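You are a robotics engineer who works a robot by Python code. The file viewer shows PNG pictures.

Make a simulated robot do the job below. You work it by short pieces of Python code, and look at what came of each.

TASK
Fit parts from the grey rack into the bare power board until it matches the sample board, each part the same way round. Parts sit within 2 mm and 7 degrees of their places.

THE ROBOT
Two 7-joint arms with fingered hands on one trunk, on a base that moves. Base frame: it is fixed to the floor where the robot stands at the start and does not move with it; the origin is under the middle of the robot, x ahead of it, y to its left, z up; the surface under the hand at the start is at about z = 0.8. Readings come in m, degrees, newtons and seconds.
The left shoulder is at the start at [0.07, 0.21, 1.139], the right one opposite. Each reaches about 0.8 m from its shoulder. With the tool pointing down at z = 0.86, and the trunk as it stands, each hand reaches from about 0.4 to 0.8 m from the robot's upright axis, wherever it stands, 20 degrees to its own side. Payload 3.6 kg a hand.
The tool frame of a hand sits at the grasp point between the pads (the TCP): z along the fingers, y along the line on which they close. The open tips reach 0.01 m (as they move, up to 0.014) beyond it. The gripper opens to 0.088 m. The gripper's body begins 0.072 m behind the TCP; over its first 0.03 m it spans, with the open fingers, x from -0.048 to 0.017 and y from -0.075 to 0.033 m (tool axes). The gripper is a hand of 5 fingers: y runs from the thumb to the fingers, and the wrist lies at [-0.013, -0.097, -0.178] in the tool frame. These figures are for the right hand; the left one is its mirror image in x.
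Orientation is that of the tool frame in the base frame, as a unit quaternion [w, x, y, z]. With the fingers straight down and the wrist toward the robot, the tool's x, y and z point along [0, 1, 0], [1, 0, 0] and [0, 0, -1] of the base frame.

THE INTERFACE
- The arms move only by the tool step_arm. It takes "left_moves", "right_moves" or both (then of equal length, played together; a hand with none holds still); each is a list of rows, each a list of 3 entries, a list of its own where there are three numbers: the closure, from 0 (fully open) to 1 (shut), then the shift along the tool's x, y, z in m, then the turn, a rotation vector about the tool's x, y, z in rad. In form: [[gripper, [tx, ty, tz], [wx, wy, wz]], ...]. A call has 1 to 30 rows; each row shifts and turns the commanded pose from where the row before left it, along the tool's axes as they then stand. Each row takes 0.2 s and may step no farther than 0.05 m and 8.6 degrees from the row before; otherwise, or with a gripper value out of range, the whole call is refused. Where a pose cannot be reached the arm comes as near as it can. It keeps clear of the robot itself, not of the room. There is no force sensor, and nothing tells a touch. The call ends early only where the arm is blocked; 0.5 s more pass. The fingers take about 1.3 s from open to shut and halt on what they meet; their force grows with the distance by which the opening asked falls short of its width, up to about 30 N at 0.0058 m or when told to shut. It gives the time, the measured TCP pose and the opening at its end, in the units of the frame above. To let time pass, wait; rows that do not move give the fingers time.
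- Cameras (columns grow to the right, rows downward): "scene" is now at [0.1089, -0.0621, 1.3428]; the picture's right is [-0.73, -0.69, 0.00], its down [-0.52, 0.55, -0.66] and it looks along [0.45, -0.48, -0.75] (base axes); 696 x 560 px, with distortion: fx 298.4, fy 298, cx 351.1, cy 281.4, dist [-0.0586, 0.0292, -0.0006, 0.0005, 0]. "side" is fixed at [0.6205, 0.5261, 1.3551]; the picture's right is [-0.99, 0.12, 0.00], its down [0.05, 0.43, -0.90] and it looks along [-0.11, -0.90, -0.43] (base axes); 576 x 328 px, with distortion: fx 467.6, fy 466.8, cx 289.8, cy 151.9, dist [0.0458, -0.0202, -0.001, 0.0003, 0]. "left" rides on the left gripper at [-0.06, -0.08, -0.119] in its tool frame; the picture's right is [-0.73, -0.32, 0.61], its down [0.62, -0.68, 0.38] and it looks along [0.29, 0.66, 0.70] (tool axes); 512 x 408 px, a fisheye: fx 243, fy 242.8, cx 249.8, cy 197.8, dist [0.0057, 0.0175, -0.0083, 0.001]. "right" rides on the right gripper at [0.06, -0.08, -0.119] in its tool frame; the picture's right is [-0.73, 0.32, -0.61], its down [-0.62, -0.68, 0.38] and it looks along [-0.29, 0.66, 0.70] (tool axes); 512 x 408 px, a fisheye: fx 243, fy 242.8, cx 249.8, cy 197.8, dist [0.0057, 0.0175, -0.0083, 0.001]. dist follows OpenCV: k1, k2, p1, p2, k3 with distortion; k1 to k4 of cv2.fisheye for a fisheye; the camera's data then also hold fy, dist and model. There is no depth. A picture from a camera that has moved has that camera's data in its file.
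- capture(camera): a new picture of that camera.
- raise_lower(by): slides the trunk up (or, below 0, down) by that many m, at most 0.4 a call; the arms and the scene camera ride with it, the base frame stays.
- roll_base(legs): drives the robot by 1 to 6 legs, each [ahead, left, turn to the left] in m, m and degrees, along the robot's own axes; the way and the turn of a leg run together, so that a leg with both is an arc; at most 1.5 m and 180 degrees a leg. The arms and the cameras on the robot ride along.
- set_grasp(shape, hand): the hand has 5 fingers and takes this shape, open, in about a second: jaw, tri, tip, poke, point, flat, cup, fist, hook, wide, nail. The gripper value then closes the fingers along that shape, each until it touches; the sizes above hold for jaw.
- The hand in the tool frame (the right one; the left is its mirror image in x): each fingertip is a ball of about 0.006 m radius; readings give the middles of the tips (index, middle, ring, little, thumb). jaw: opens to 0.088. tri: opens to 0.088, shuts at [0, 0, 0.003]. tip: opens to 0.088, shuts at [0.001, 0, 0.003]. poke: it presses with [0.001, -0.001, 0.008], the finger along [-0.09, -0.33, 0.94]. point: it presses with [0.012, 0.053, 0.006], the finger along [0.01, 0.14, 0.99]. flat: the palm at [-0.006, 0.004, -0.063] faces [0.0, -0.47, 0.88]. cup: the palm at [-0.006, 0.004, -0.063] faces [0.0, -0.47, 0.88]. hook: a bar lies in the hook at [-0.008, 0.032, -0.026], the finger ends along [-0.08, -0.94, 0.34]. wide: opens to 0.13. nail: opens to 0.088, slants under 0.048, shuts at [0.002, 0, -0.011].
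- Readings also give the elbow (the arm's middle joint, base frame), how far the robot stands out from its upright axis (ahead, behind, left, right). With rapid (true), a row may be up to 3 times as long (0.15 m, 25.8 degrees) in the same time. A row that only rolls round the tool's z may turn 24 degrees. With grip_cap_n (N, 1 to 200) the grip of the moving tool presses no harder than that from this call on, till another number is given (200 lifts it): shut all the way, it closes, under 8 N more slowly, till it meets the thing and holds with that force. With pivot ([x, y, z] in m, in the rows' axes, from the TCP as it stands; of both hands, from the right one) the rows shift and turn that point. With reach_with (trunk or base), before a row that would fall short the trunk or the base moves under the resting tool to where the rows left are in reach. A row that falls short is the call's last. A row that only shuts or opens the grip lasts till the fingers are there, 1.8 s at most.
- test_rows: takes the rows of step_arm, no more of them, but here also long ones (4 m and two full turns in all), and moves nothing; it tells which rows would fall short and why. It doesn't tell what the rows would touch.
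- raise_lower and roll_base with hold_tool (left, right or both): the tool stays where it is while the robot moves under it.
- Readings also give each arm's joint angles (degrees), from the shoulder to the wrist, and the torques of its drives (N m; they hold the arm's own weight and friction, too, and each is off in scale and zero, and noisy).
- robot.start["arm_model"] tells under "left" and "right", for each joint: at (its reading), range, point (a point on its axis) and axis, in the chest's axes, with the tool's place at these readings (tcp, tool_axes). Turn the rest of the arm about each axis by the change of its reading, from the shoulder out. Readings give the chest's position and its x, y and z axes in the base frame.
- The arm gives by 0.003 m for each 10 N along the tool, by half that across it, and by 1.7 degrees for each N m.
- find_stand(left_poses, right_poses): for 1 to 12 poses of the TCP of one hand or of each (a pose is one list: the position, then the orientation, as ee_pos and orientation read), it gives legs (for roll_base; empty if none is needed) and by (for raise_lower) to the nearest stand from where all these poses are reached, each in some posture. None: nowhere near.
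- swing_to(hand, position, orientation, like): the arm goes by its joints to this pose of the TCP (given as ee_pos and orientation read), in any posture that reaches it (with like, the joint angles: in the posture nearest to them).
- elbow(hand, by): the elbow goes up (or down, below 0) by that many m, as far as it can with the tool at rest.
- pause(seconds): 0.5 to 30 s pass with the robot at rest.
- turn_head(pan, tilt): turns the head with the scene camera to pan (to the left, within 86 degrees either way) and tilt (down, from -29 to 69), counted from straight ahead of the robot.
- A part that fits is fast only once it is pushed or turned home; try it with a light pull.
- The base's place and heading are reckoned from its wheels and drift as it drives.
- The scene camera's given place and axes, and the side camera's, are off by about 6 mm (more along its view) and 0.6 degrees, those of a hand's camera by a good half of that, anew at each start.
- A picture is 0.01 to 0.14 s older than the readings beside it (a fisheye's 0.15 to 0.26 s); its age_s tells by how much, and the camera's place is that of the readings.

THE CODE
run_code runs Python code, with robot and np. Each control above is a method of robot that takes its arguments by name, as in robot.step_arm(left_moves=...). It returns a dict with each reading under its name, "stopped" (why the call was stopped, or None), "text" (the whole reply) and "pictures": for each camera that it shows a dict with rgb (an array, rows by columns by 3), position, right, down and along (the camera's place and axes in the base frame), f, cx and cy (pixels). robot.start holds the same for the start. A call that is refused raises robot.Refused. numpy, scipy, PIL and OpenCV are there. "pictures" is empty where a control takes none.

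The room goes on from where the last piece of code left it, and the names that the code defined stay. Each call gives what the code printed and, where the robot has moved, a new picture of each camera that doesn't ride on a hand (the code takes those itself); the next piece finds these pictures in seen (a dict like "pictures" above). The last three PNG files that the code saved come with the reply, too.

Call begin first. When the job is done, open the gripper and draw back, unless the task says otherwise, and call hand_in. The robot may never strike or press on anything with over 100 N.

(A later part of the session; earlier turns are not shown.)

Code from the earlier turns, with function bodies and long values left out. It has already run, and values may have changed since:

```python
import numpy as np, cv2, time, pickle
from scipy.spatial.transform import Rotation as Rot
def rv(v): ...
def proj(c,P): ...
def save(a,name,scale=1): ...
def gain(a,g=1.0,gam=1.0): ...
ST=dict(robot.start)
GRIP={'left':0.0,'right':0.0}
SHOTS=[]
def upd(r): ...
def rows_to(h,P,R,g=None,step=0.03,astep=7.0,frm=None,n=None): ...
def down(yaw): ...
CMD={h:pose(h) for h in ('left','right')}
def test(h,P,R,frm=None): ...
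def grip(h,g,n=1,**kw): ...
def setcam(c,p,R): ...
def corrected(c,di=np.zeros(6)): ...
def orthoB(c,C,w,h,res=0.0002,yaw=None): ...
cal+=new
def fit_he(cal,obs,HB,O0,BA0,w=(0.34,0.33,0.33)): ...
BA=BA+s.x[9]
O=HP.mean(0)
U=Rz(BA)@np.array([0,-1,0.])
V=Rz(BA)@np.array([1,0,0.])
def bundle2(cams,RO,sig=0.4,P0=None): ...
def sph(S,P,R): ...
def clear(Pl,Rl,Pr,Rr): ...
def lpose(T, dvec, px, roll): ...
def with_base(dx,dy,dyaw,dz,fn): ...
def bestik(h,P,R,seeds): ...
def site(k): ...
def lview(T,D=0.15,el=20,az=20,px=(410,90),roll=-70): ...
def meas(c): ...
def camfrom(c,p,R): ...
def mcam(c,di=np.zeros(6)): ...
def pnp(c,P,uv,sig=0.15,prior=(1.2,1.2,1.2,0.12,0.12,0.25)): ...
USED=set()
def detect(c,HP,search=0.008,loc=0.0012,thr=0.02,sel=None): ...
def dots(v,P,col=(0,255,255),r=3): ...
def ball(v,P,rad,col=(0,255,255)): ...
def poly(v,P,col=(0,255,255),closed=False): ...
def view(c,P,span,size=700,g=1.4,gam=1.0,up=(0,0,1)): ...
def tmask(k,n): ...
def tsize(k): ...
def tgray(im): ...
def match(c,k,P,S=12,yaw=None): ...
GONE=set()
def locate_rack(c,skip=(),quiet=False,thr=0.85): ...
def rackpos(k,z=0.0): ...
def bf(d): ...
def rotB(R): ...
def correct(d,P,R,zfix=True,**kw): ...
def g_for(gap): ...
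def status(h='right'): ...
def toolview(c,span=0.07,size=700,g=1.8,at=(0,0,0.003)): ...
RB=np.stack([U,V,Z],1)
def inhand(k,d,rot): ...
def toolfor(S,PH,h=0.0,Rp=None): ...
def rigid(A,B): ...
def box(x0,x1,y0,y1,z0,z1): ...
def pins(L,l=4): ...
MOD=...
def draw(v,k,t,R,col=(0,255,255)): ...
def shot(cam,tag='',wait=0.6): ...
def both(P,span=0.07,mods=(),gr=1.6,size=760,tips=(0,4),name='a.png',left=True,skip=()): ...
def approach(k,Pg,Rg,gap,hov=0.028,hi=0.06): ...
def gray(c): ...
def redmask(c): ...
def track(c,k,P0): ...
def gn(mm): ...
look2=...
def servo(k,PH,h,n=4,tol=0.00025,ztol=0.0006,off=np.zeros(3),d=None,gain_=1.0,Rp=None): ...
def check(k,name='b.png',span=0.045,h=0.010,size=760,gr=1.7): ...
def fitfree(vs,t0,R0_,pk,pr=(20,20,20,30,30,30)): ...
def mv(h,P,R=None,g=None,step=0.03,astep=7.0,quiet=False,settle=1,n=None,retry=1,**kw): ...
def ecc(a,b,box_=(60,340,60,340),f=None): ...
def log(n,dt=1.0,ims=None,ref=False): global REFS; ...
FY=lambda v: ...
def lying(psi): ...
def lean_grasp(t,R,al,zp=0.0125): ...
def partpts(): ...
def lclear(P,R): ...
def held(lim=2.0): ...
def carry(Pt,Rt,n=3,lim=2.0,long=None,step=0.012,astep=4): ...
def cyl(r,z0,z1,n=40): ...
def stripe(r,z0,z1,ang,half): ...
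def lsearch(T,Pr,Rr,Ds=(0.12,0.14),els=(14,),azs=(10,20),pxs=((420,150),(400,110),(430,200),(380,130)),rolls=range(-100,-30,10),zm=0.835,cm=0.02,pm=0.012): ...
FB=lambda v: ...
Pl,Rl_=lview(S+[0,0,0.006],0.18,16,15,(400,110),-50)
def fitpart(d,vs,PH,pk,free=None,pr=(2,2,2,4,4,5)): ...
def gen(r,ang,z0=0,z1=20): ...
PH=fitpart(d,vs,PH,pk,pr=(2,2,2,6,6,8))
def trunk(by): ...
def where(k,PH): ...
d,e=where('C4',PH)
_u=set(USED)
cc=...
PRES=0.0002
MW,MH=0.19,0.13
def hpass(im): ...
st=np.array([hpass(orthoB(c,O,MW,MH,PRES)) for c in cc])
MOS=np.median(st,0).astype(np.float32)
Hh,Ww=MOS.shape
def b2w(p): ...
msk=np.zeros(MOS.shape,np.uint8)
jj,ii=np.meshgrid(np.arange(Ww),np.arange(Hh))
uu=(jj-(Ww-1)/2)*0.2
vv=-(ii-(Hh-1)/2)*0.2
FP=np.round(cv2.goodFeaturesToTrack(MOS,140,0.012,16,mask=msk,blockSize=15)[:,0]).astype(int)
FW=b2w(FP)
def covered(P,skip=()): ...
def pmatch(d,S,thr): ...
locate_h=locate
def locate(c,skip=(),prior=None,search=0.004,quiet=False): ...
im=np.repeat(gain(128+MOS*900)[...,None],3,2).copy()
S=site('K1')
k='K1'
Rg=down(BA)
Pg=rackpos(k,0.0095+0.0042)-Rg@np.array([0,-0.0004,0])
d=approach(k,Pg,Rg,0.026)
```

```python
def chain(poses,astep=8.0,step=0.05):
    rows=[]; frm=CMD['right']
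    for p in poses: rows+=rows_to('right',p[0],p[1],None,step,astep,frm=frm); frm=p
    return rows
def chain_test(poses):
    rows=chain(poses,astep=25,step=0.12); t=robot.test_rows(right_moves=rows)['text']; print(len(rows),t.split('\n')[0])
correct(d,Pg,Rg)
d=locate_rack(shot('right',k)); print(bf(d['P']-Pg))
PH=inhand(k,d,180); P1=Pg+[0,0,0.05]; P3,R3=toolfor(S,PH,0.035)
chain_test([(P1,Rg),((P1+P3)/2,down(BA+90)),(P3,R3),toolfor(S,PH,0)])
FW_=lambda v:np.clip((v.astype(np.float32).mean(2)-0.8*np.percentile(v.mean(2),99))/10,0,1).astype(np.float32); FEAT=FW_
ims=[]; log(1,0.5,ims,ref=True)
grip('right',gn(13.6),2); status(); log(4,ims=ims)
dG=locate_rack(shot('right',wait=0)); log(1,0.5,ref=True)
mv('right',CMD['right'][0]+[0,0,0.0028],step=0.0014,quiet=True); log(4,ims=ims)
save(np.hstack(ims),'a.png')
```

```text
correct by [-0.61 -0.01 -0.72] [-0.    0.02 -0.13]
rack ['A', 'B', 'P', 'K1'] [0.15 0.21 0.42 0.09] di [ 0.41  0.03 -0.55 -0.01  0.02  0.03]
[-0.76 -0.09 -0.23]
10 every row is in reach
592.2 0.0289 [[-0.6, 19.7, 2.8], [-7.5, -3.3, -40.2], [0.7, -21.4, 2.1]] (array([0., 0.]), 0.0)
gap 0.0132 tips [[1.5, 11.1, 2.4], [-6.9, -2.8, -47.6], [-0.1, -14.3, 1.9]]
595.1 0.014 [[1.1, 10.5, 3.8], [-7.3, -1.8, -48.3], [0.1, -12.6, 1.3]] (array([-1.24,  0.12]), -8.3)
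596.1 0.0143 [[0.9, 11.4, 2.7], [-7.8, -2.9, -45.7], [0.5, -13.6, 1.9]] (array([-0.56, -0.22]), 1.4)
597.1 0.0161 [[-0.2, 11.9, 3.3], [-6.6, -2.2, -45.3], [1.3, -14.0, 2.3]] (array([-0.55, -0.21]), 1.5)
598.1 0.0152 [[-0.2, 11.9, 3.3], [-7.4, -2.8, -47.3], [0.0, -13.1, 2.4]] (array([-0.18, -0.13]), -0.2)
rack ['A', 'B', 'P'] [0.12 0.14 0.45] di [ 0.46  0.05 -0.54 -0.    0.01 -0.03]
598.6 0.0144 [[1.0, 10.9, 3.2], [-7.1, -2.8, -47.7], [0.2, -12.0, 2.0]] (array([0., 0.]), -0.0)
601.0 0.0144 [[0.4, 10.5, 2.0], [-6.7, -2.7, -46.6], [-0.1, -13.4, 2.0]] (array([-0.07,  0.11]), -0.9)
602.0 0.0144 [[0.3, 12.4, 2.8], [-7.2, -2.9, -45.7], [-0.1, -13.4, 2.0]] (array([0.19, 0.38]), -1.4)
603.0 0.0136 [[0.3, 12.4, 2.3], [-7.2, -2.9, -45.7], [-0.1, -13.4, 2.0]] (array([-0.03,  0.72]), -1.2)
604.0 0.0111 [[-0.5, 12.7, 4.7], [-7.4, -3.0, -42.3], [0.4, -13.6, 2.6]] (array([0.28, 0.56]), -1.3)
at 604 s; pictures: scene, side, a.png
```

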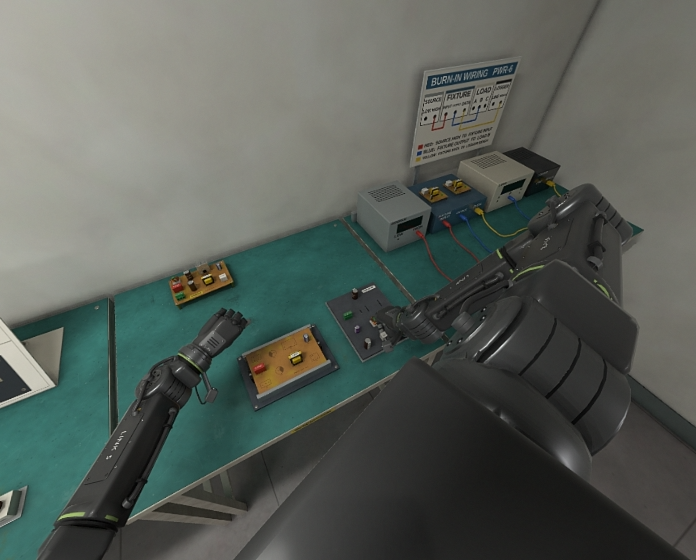

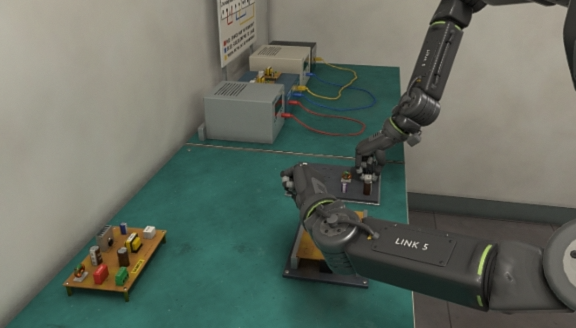

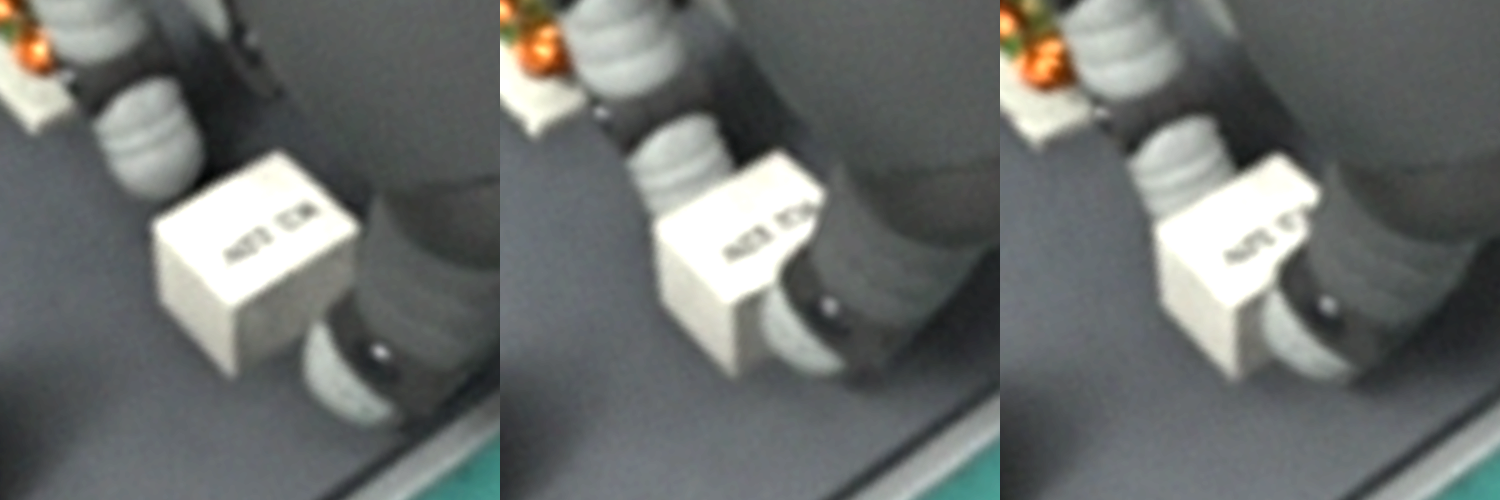

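```python
ims=[]; log(6,ims=ims); save(ims[0],'a.png')
```

```text
605.0 0.0103 [[-0.5, 12.7, 4.7], [-6.8, -3.1, -41.0], [-0.3, -13.8, 3.1]] (array([0.34, 0.85]), -1.8)
606.0 0.0104 [[-0.5, 12.7, 4.7], [-6.8, -3.1, -41.0], [-0.3, -13.8, 3.1]] (array([0.41, 0.69]), -1.4)
607.0 0.0104 [[-0.5, 12.7, 4.7], [-6.8, -3.1, -41.0], [-0.3, -13.8, 3.1]] (array([0.41, 0.68]), -1.4)
608.0 0.0104 [[-0.5, 12.7, 4.7], [-6.8, -3.1, -41.0], [-0.3, -13.8, 3.1]] (array([0.41, 0.69]), -1.5)
609.0 0.0104 [[-0.5, 12.7, 4.7], [-6.8, -3.1, -41.0], [-0.3, -13.8, 3.1]] (array([0.4 , 0.69]), -1.3)
610.0 0.0104 [[-0.5, 12.7, 4.7], [-6.8, -3.1, -41.0], [-0.3, -13.8, 3.1]] (array([0.4, 0.7]), -1.5)
at 610 s; pictures: scene, side, a.png
```

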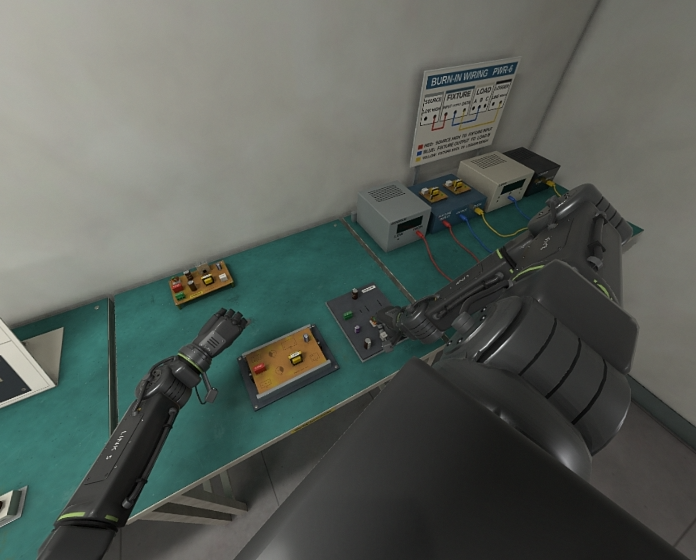

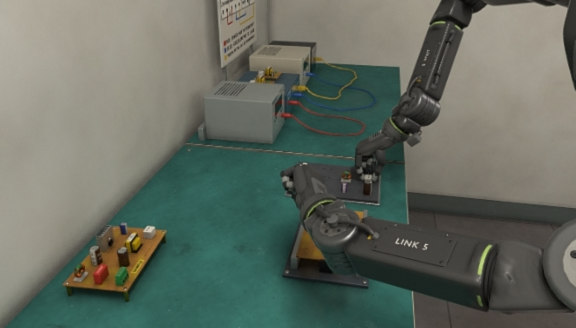

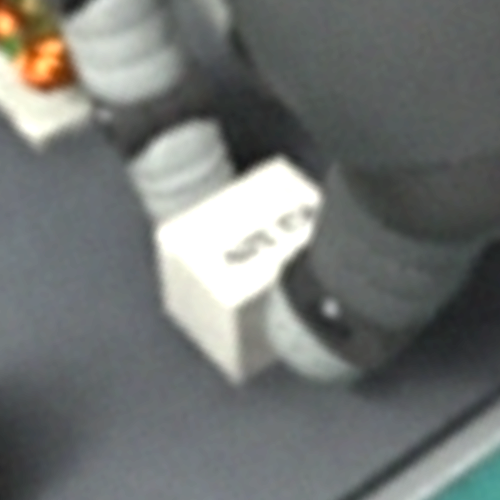

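```python
def FW_(v):
    b=v[...,2].astype(np.float32); m=np.median(b[195:215,150:190]); return np.clip((b-0.88*m)/(0.06*m),0,1).astype(np.float32)
FEAT=FW_; PH=inhand(k,dG,180); GONE.add(k); log(1,0.5,ref=True)
mv('right',CMD['right'][0]+[0,0,0.006],step=0.002,quiet=True); held()
mv('right',CMD['right'][0]+[0,0,0.046],step=0.006,quiet=True); held()
P3,R3=toolfor(S,PH,0.035)
carry(P3,R3,n=4,long=1)
Pl,Rl_=lview(S+[0,0,0.006],0.17,15,18,(400,110),-80); print(lclear(Pl,Rl_),clear(Pl,Rl_,P3,R3),test('left',Pl,Rl_)[:40])
mv('left',Pl+[0,0,0.025],Rl_,step=0.01,quiet=True); mv('left',Pl,Rl_,step=0.01)
mv('right',*toolfor(S,PH,0.011),step=0.005)
d,dl,vs=look2('K1',PH,h=0.014,span=0.045,gr=1.5,gl=1.2)
```

```text
610.5 0.0104 [[-0.5, 12.7, 4.7], [-6.8, -3.1, -41.0], [-0.3, -13.8, 3.1]] (array([0., 0.]), -0.0)
  held? 0.0104 [[-0.5, 12.7, 4.7], [-6.8, -3.1, -41.0], [-0.3, -13.8, 3.1]] (array([-0.08,  0.06]), -0.6)
  held? 0.0104 [[-0.5, 12.7, 4.7], [-6.8, -3.1, -41.0], [-0.3, -13.8, 3.1]] (array([-0.21,  0.16]), -0.6)
right cmd [ 0.3361 -0.378   0.8791] read-cmd mm [ 0.6  0.8 -0.4] deg [ 0.12  0.22 -0.  ] gap 0.0104 q [  9  93 -61 115  24  -8  47]
  held? 0.0104 [[-0.5, 12.7, 4.7], [-6.8, -3.1, -41.0], [-0.3, -13.8, 3.1]] (array([-1.93,  1.34]), -1.6)
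right cmd [ 0.357  -0.3361  0.8794] read-cmd mm [ 0.3  0.8 -0.1] deg [0.19 0.22 0.09] gap 0.0104 q [  6  78 -41 104 110 -42 -75]
  held? 0.0104 [[-0.5, 12.7, 4.7], [-6.8, -3.1, -41.0], [-0.3, -13.8, 3.1]] (array([-3.15,  3.  ]), -4.4)
Traceback (most recent call last):
  File "code80", line 8, in <module>
    carry(P3,R3,n=4,long=1)
    ~~~~~^^^^^^^^^^^^^^^^^^
  File "code63", line 10, in carry
    mv('right',p0+(Pt-p0)*f,rv(dv*f)@r0,step=step,astep=astep); held(lim)
                                                                ~~~~^^^^^
  File "code63", line 5, in held
    save(toolview(c,0.08,700,2)['rgb'],'a.png'); raise RuntimeError('hold changed')
                                                 ^^^^^^^^^^^^^^^^^^^^^^^^^^^^^^^^^^
RuntimeError: hold changed
at 622 s; pictures: scene, side, a.png
```

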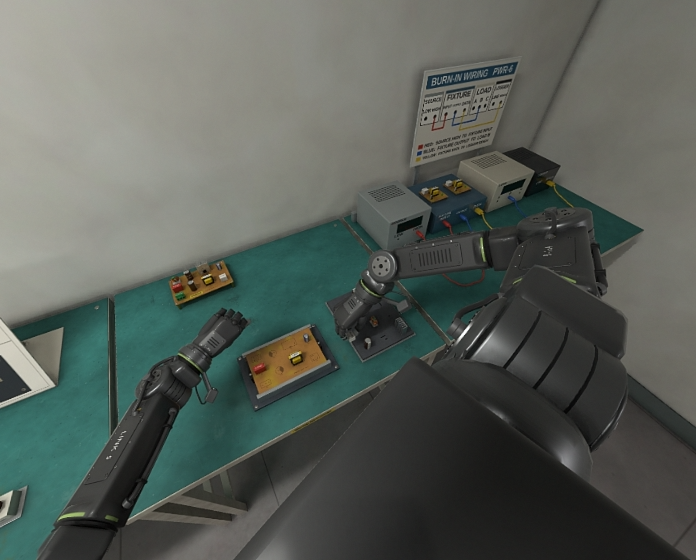

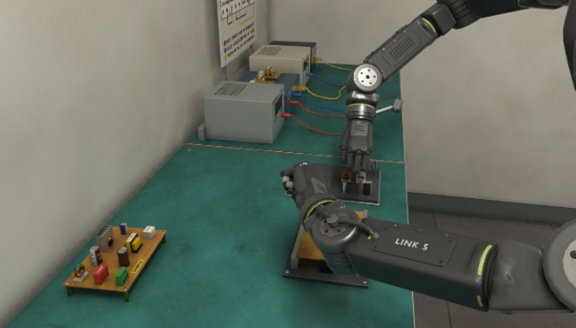

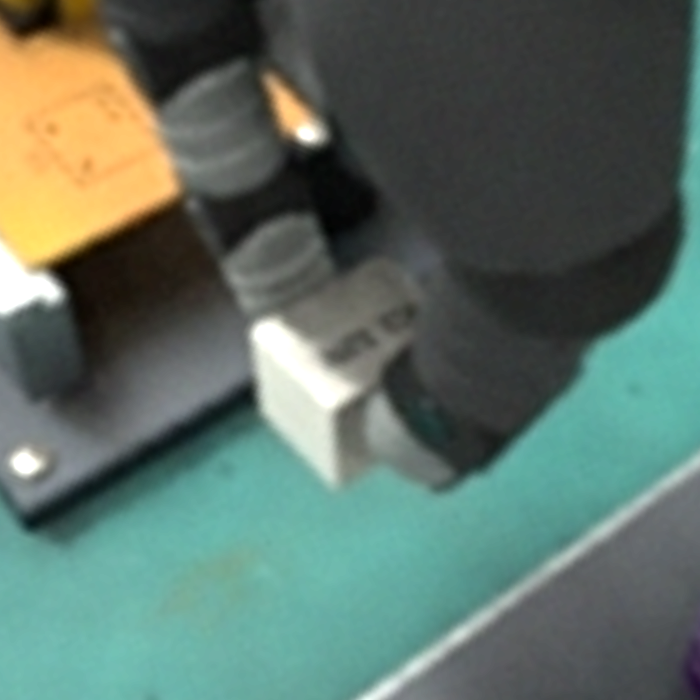

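```python
p0,r0=CMD['right']
for f in (0.5,1.0):
    mv('right',p0+(P3-p0)*f,rv(Rot.from_matrix(R3@r0.T).as_rotvec()*f)@r0,step=0.012,astep=4); status()
Pl,Rl_=lview(S+[0,0,0.006],0.17,15,18,(400,110),-80); print(lclear(Pl,Rl_),clear(Pl,Rl_,P3,R3),test('left',Pl,Rl_)[:40])
mv('left',Pl+[0,0,0.025],Rl_,step=0.01,quiet=True); mv('left',Pl,Rl_,step=0.01)
mv('right',*toolfor(S,PH,0.011),step=0.005)
d,dl,vs=look2('K1',PH,h=0.014,span=0.045,gr=1.8,gl=1.3)
```

```text
right cmd [ 0.3778 -0.2942  0.8797] read-cmd mm [ 0.8  1.5 -0.9] deg [ 0.28  0.1  -0.24] gap 0.0104 q [  31   61  -54   92  102  -77 -101]
gap 0.0104 tips [[-0.5, 12.7, 4.7], [-6.8, -3.1, -41.0], [-0.3, -13.8, 3.1]]
right cmd [ 0.3987 -0.2523  0.88  ] read-cmd mm [ 0.2  2.4 -3.2] deg [-0.01 -0.22  0.14] gap 0.0104 q [  72   46 -108   83  111  -80 -131]
gap 0.0104 tips [[-0.5, 12.7, 4.7], [-6.8, -3.1, -41.0], [-0.3, -13.8, 3.1]]
0.01715246280620037 (np.float64(0.03548773043475118), np.float64(0.8531229418256177)) every row is in reach
left fingertips at
left cmd [ 0.5128 -0.1922  0.8669] read-cmd mm [-0.3 -0.4  1.9] deg [ 0.05 -0.1  -0.01] gap 0.0805 q [ 35   1 -68  53 -24  18  40]
right cmd [ 0.3987 -0.2523  0.856 ] read-cmd mm [-1.   0.7 -2.5] deg [0.05 0.1  0.14] gap 0.0104 q [  75   42 -116   80  116  -75 -135]
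right n 38 med res 0.15 di [ 0.21  0.05 -2.09 -0.05  0.06  0.22]
left n 42 med res 0.2 di [-0.2   0.23  0.37 -0.07  0.01 -0.01]
part at [-1.11 -0.55  7.55] rot [-0.08 -0.07  0.32] gap 0.0104
at 633 s; pictures: scene, side, a.png
```

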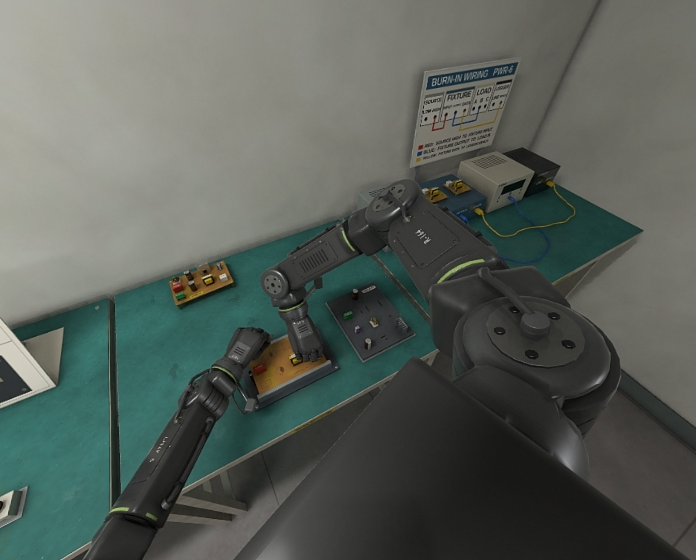

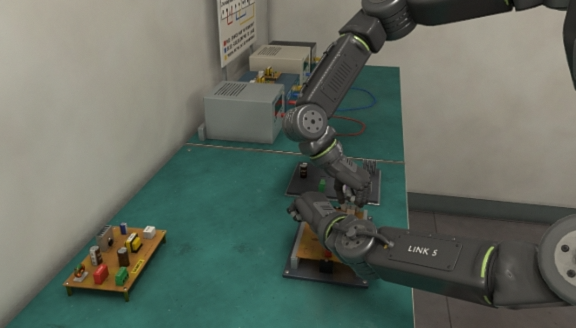

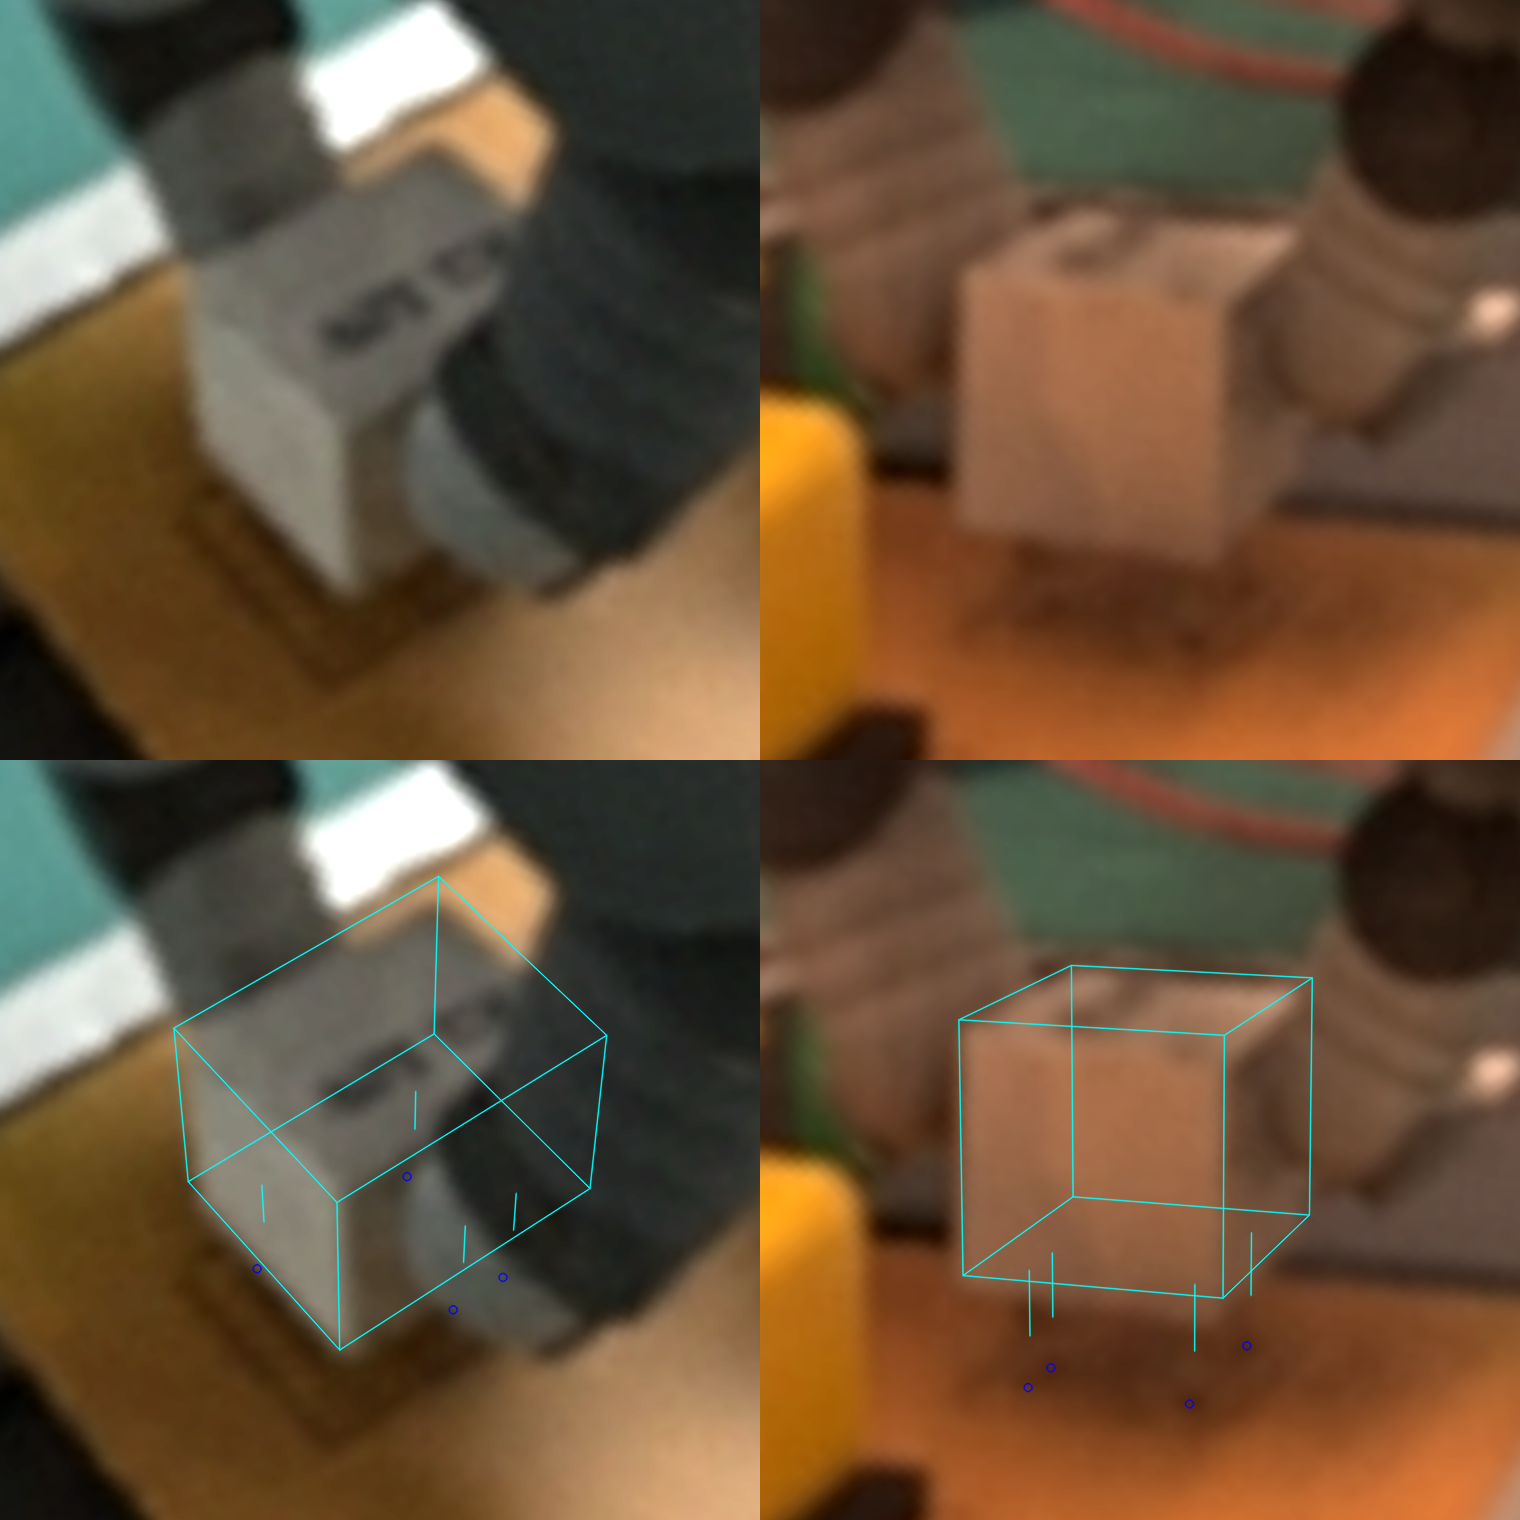

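```python
a,b,z0,z1=9.6,7.7,0.4,15.2
pk=[(0,(a,b,z0),(350,606)),(0,(a,-b,z0),(202,448)),(0,(-a,-b,z1),(430,141)),(0,((a,b,z0),(a,b,z1)),(341,480)),(0,((a,-b,z0),(a,-b,z1)),(190,330)),(0,((-a,-b,z1),(-a,b,z1)),(510,205)),
(1,(-a,b,z1),(203,272)),(1,(-a,b,z0),(198,528)),(1,(-a,-b,z1),(470,296)),(1,(-a,-b,z0),(462,567)),(1,(a,b,z1),(315,213),6),(1,((a,-b,z0),(a,-b,z1)),(545,440),6)]
PH=fitpart(d,vs,PH,pk)
d=servo('K1',PH,0.0075,n=3,tol=0.0005,d=d,gain_=0.8)
d,dl,vs=look2('K1',PH,h=0.012,span=0.04,gr=2.2,gl=1.6)
```

```text
change [-0.1   0.6  -1.26  2.54  0.76  1.25] sd [0.19 0.13 0.14 0.55 0.8  0.45] res [ 0.2 -0.1 -1.5 -0.4  0.3 -2.2  0.  -2.8 -0.9  0.   0.6 -0.7  0.3 -0.   1.3 -1.5 -1.1 -1.1  1.5 -1.1]
 off [-1.21  0.05 -1.21] [2.46 0.68 1.57] n 38 gap 0.0104
 off [ 0.59  0.56 -0.48] [-0.11  0.11  0.02] n 38 gap 0.0104
 off [ 0.14  0.12 -0.38] [-0.12  0.1   0.06] n 39 gap 0.0104
right n 39 med res 0.16 di [-0.45 -0.47 -2.32  0.06  0.1   0.25]
left n 44 med res 0.2 di [-0.19  0.31  0.41 -0.04  0.01  0.03]
part at [0.11 0.12 7.14] rot [-0.14  0.09  0.05] gap 0.0104
at 636 s; pictures: scene, side, a.png
```

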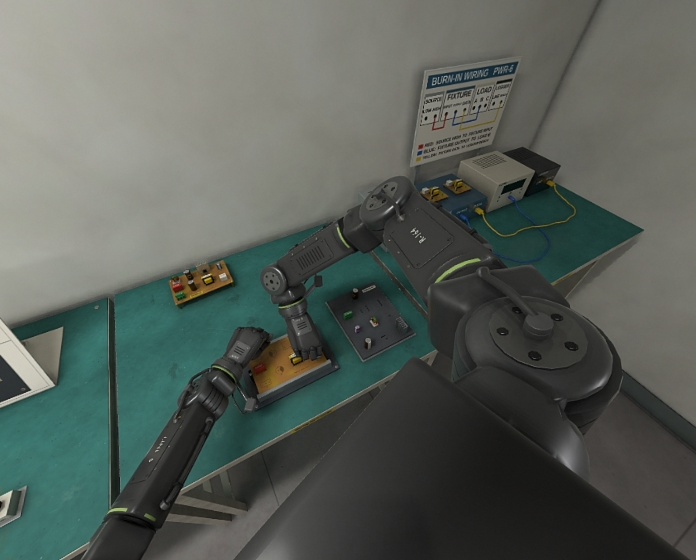

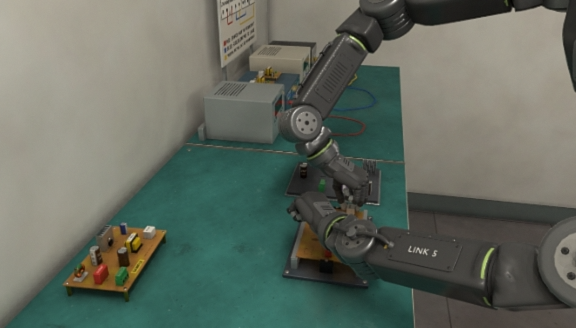

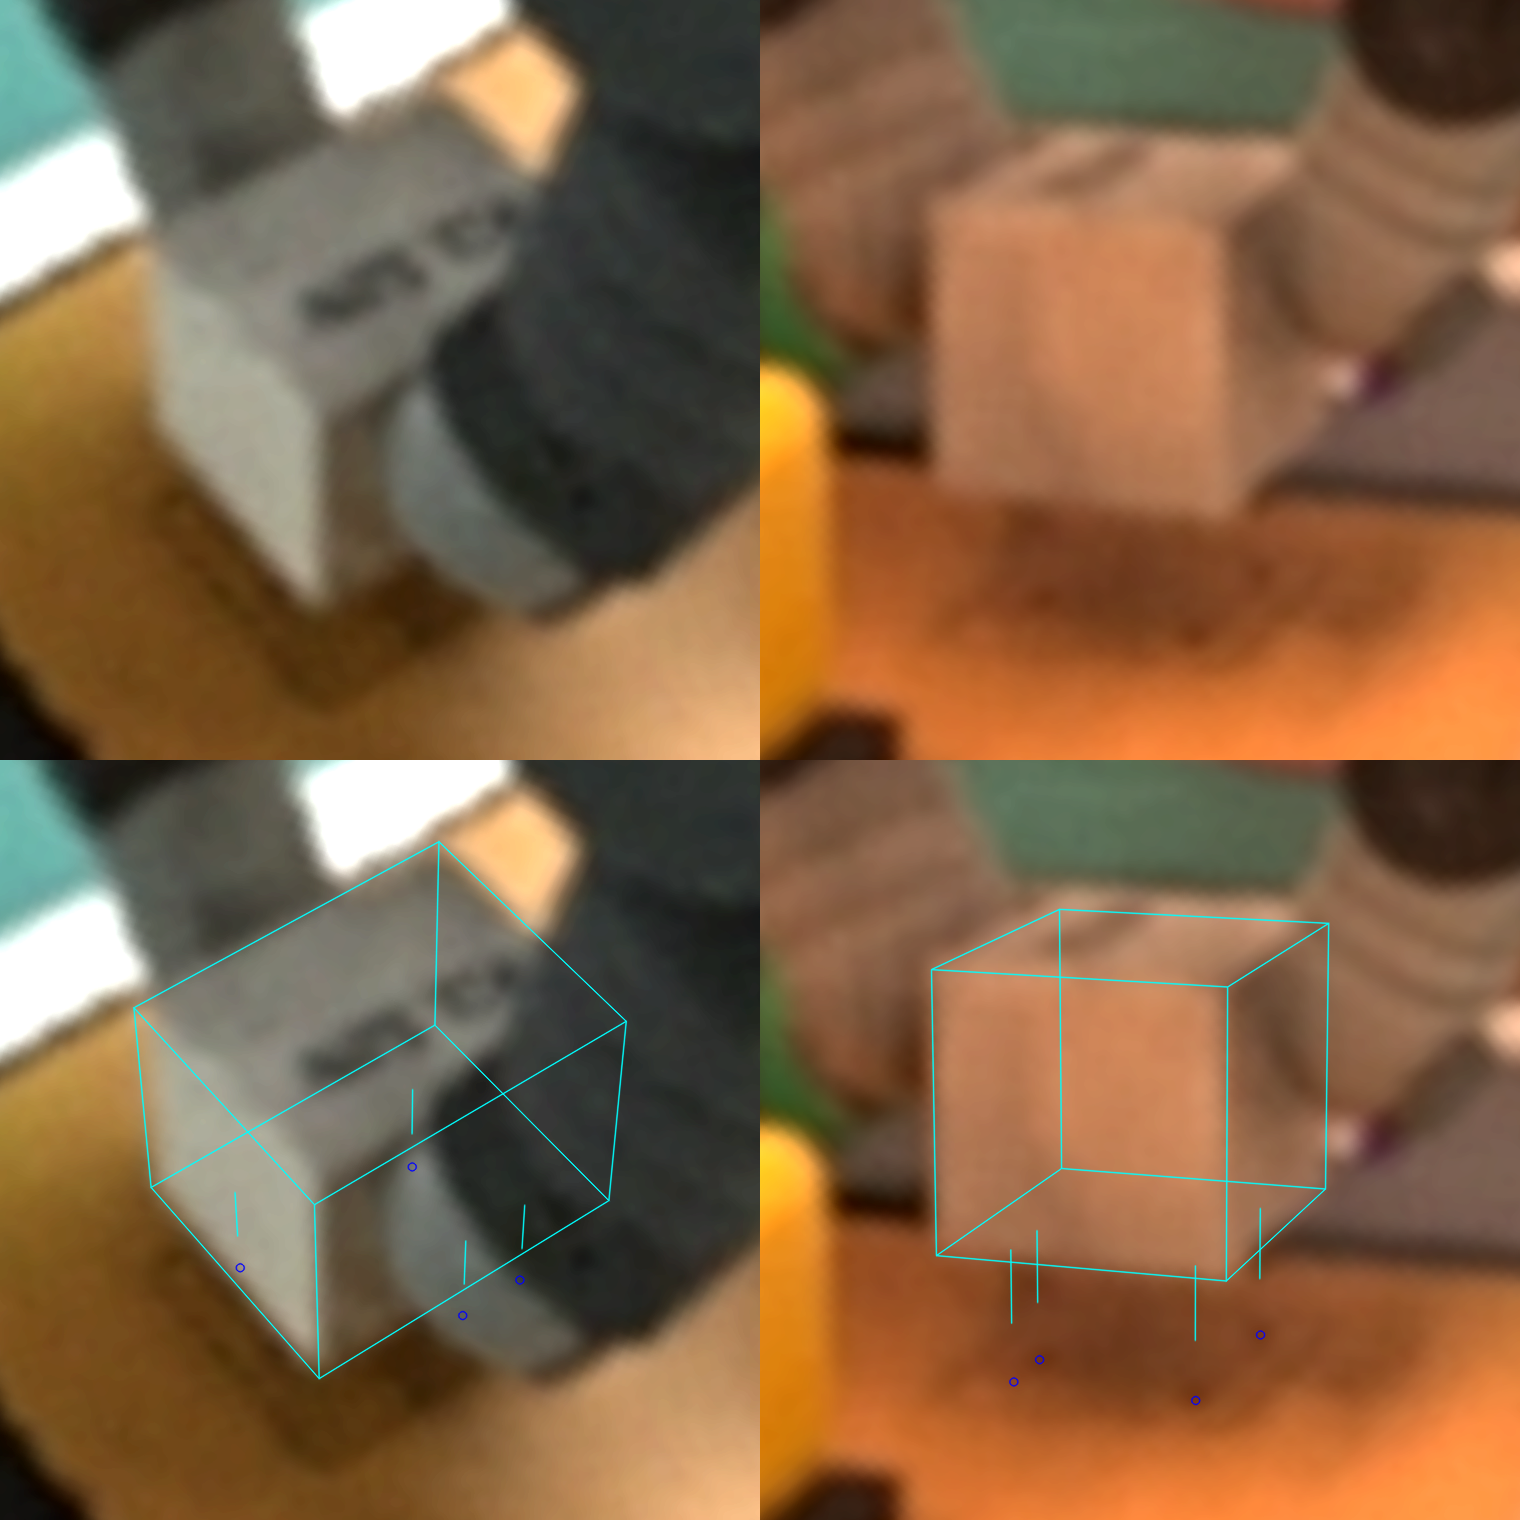

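```python
import inspect
status()
```

```text
gap 0.0104 tips [[-0.5, 12.7, 4.7], [-6.8, -3.1, -41.0], [-0.3, -13.8, 3.1]]
at 636 s; pictures: none, as the robot has not moved
```

```python
print(CMD['right'][0], ST.get('chest_position'))
low=0
d,e=where('K1',PH)
trunk(-0.002); low+=0.002
d,dl,vs=look2('K1',PH,span=0.05,h=0.008)
```

```text
[ 0.3988 -0.2527  0.8574] None
 part [0.18 0.1  7.23] [-0.13  0.08  0.02] n 38 gap 0.0104 slip (array([-2.48,  1.75]), 4.0)
right n 37 med res 0.16 di [-0.25 -0.69 -1.63  0.02  0.1   0.29]
left n 39 med res 0.17 di [-0.23 -0.23  0.43  0.   -0.03  0.05]
part at [-0.27 -0.39  6.23] rot [-0.11  0.07  0.06] gap 0.0104
at 637 s; pictures: scene, side, a.png
```

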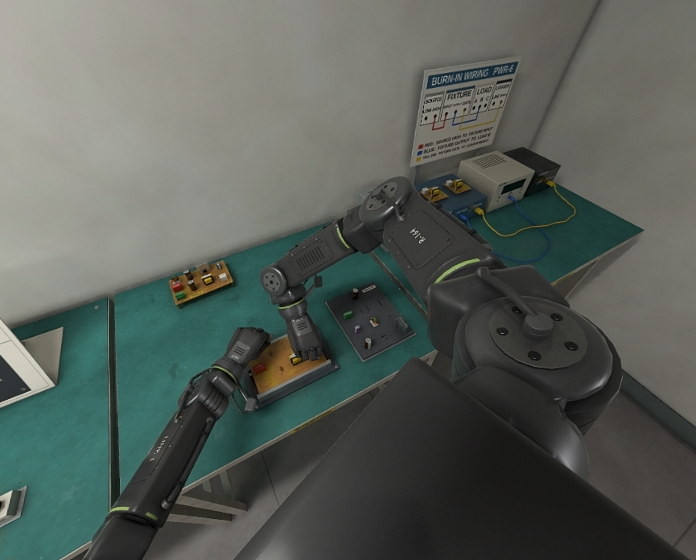

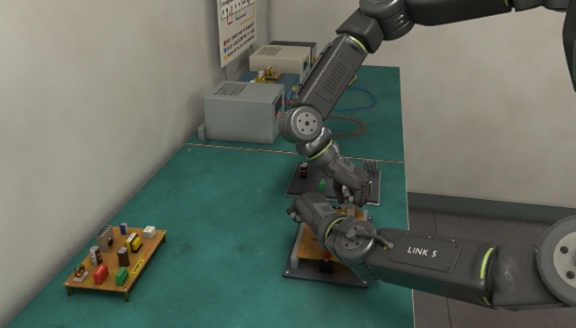

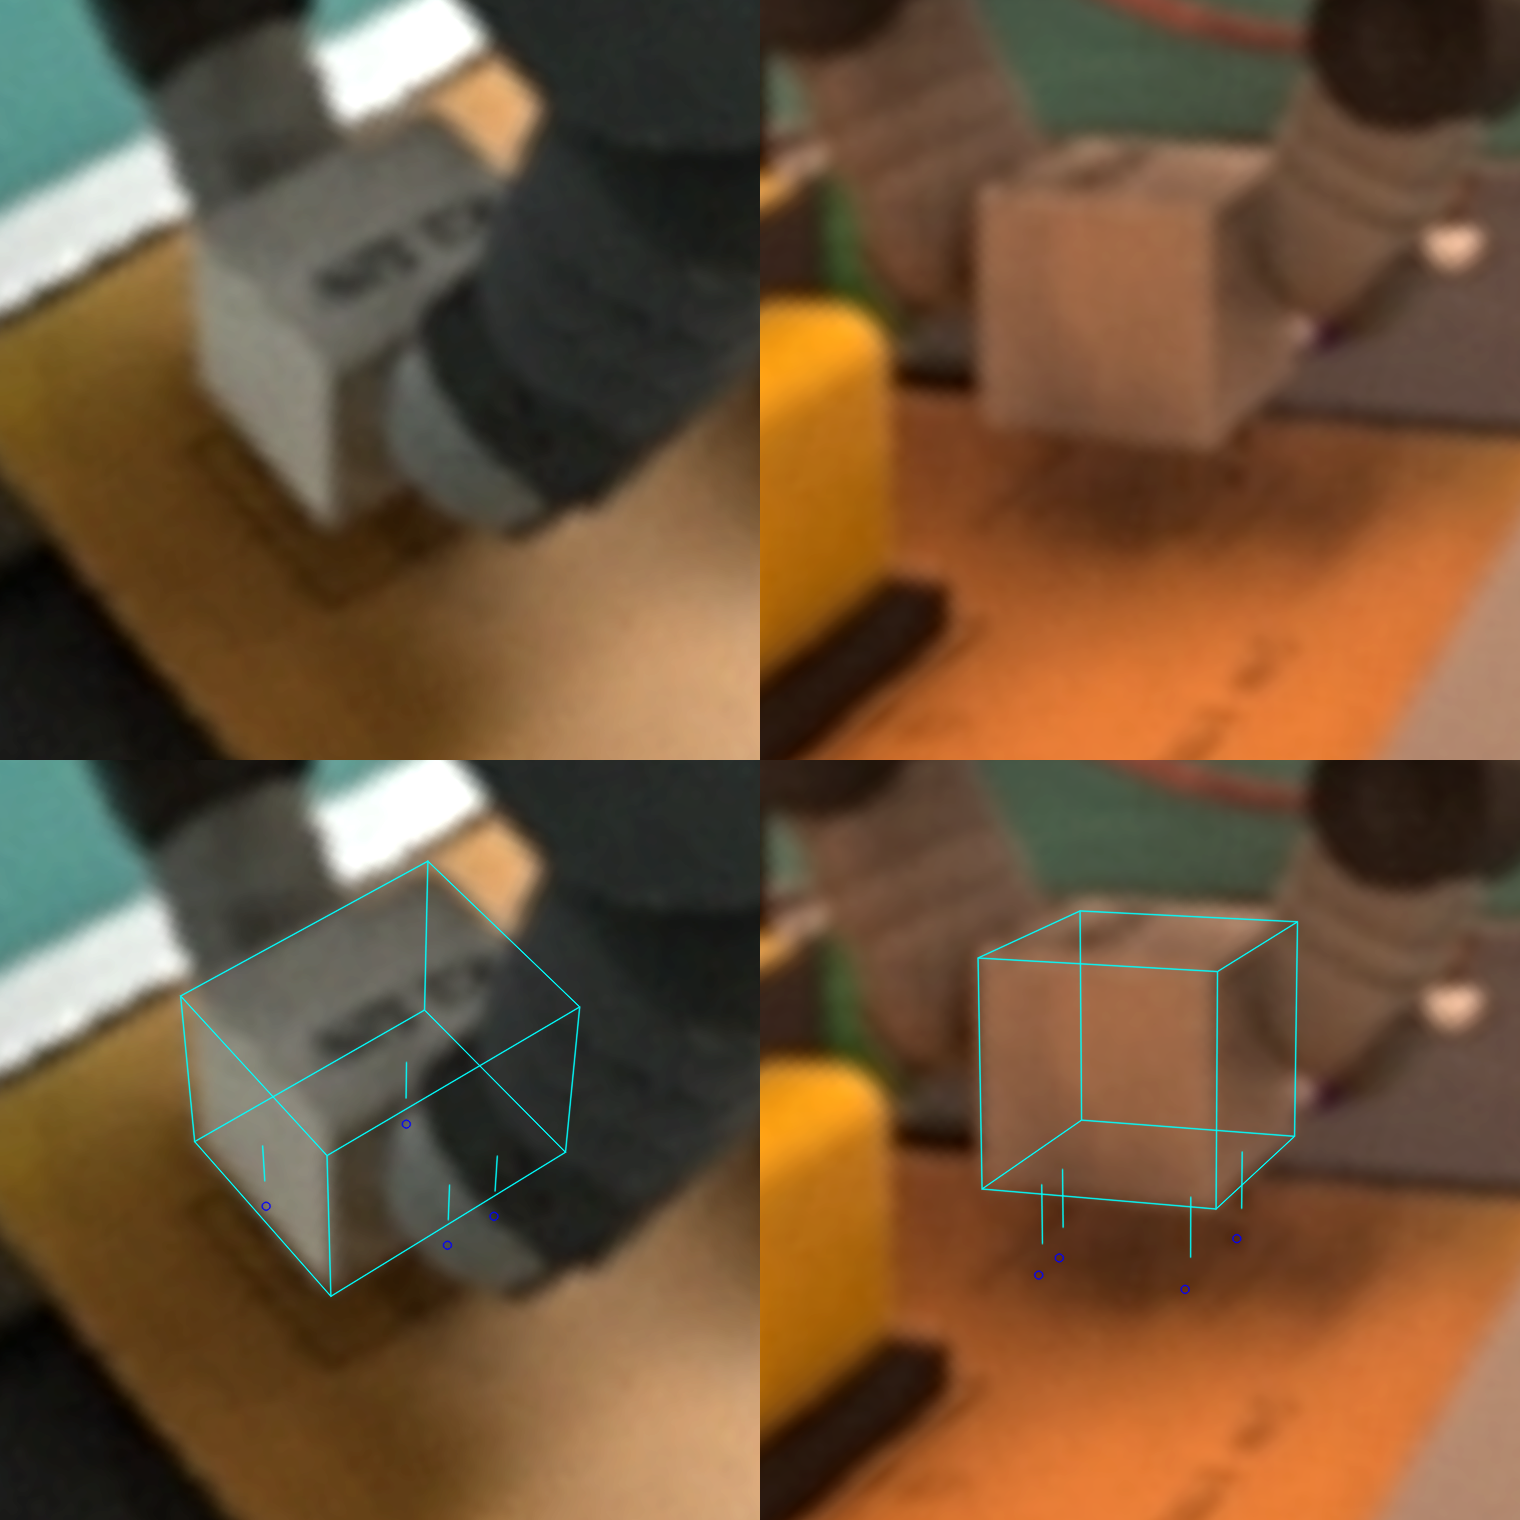

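```python
d,e=where('K1',PH)
trunk(-0.001); low+=0.001
d,e=where('K1',PH)
d=servo('K1',PH,0.0049,n=4,tol=0.00025,ztol=0.0007,d=d)
d,dl,vs=look2('K1',PH,span=0.04,h=0.010,gr=2.2,gl=1.3)
```

```text
part [-0.23 -0.36  6.2 ] [-0.09  0.11  0.05] n 37 gap 0.0104 slip (array([-2.64,  1.93]), 3.6)
 part [-0.26  0.03  5.23] [-0.12  0.09  0.05] n 37 gap 0.0104 slip (array([-2.48,  1.89]), 6.0)
 off [-0.26  0.03  0.33] [-0.12  0.09  0.05] n 37 gap 0.0104
 off [-0.13  0.44 -0.39] [-0.13  0.05  0.03] n 38 gap 0.0104
 off [ 0.2  -0.5  -0.62] [-0.1   0.11  0.06] n 35 gap 0.0104
 off [ 0.32 -0.09  0.56] [-0.11  0.07  0.04] n 37 gap 0.0104
 off [-1.09 -0.11  0.62] [-0.13  0.09  0.02] n 37 gap 0.0104
right n 37 med res 0.18 di [-0.51 -0.15 -2.02  0.09  0.08  0.22]
left n 41 med res 0.17 di [-0.04  0.21  0.46 -0.01 -0.01 -0.  ]
part at [-1.13 -0.09  5.45] rot [-0.12  0.09  0.02] gap 0.0104
at 644 s; pictures: scene, side, a.png
```

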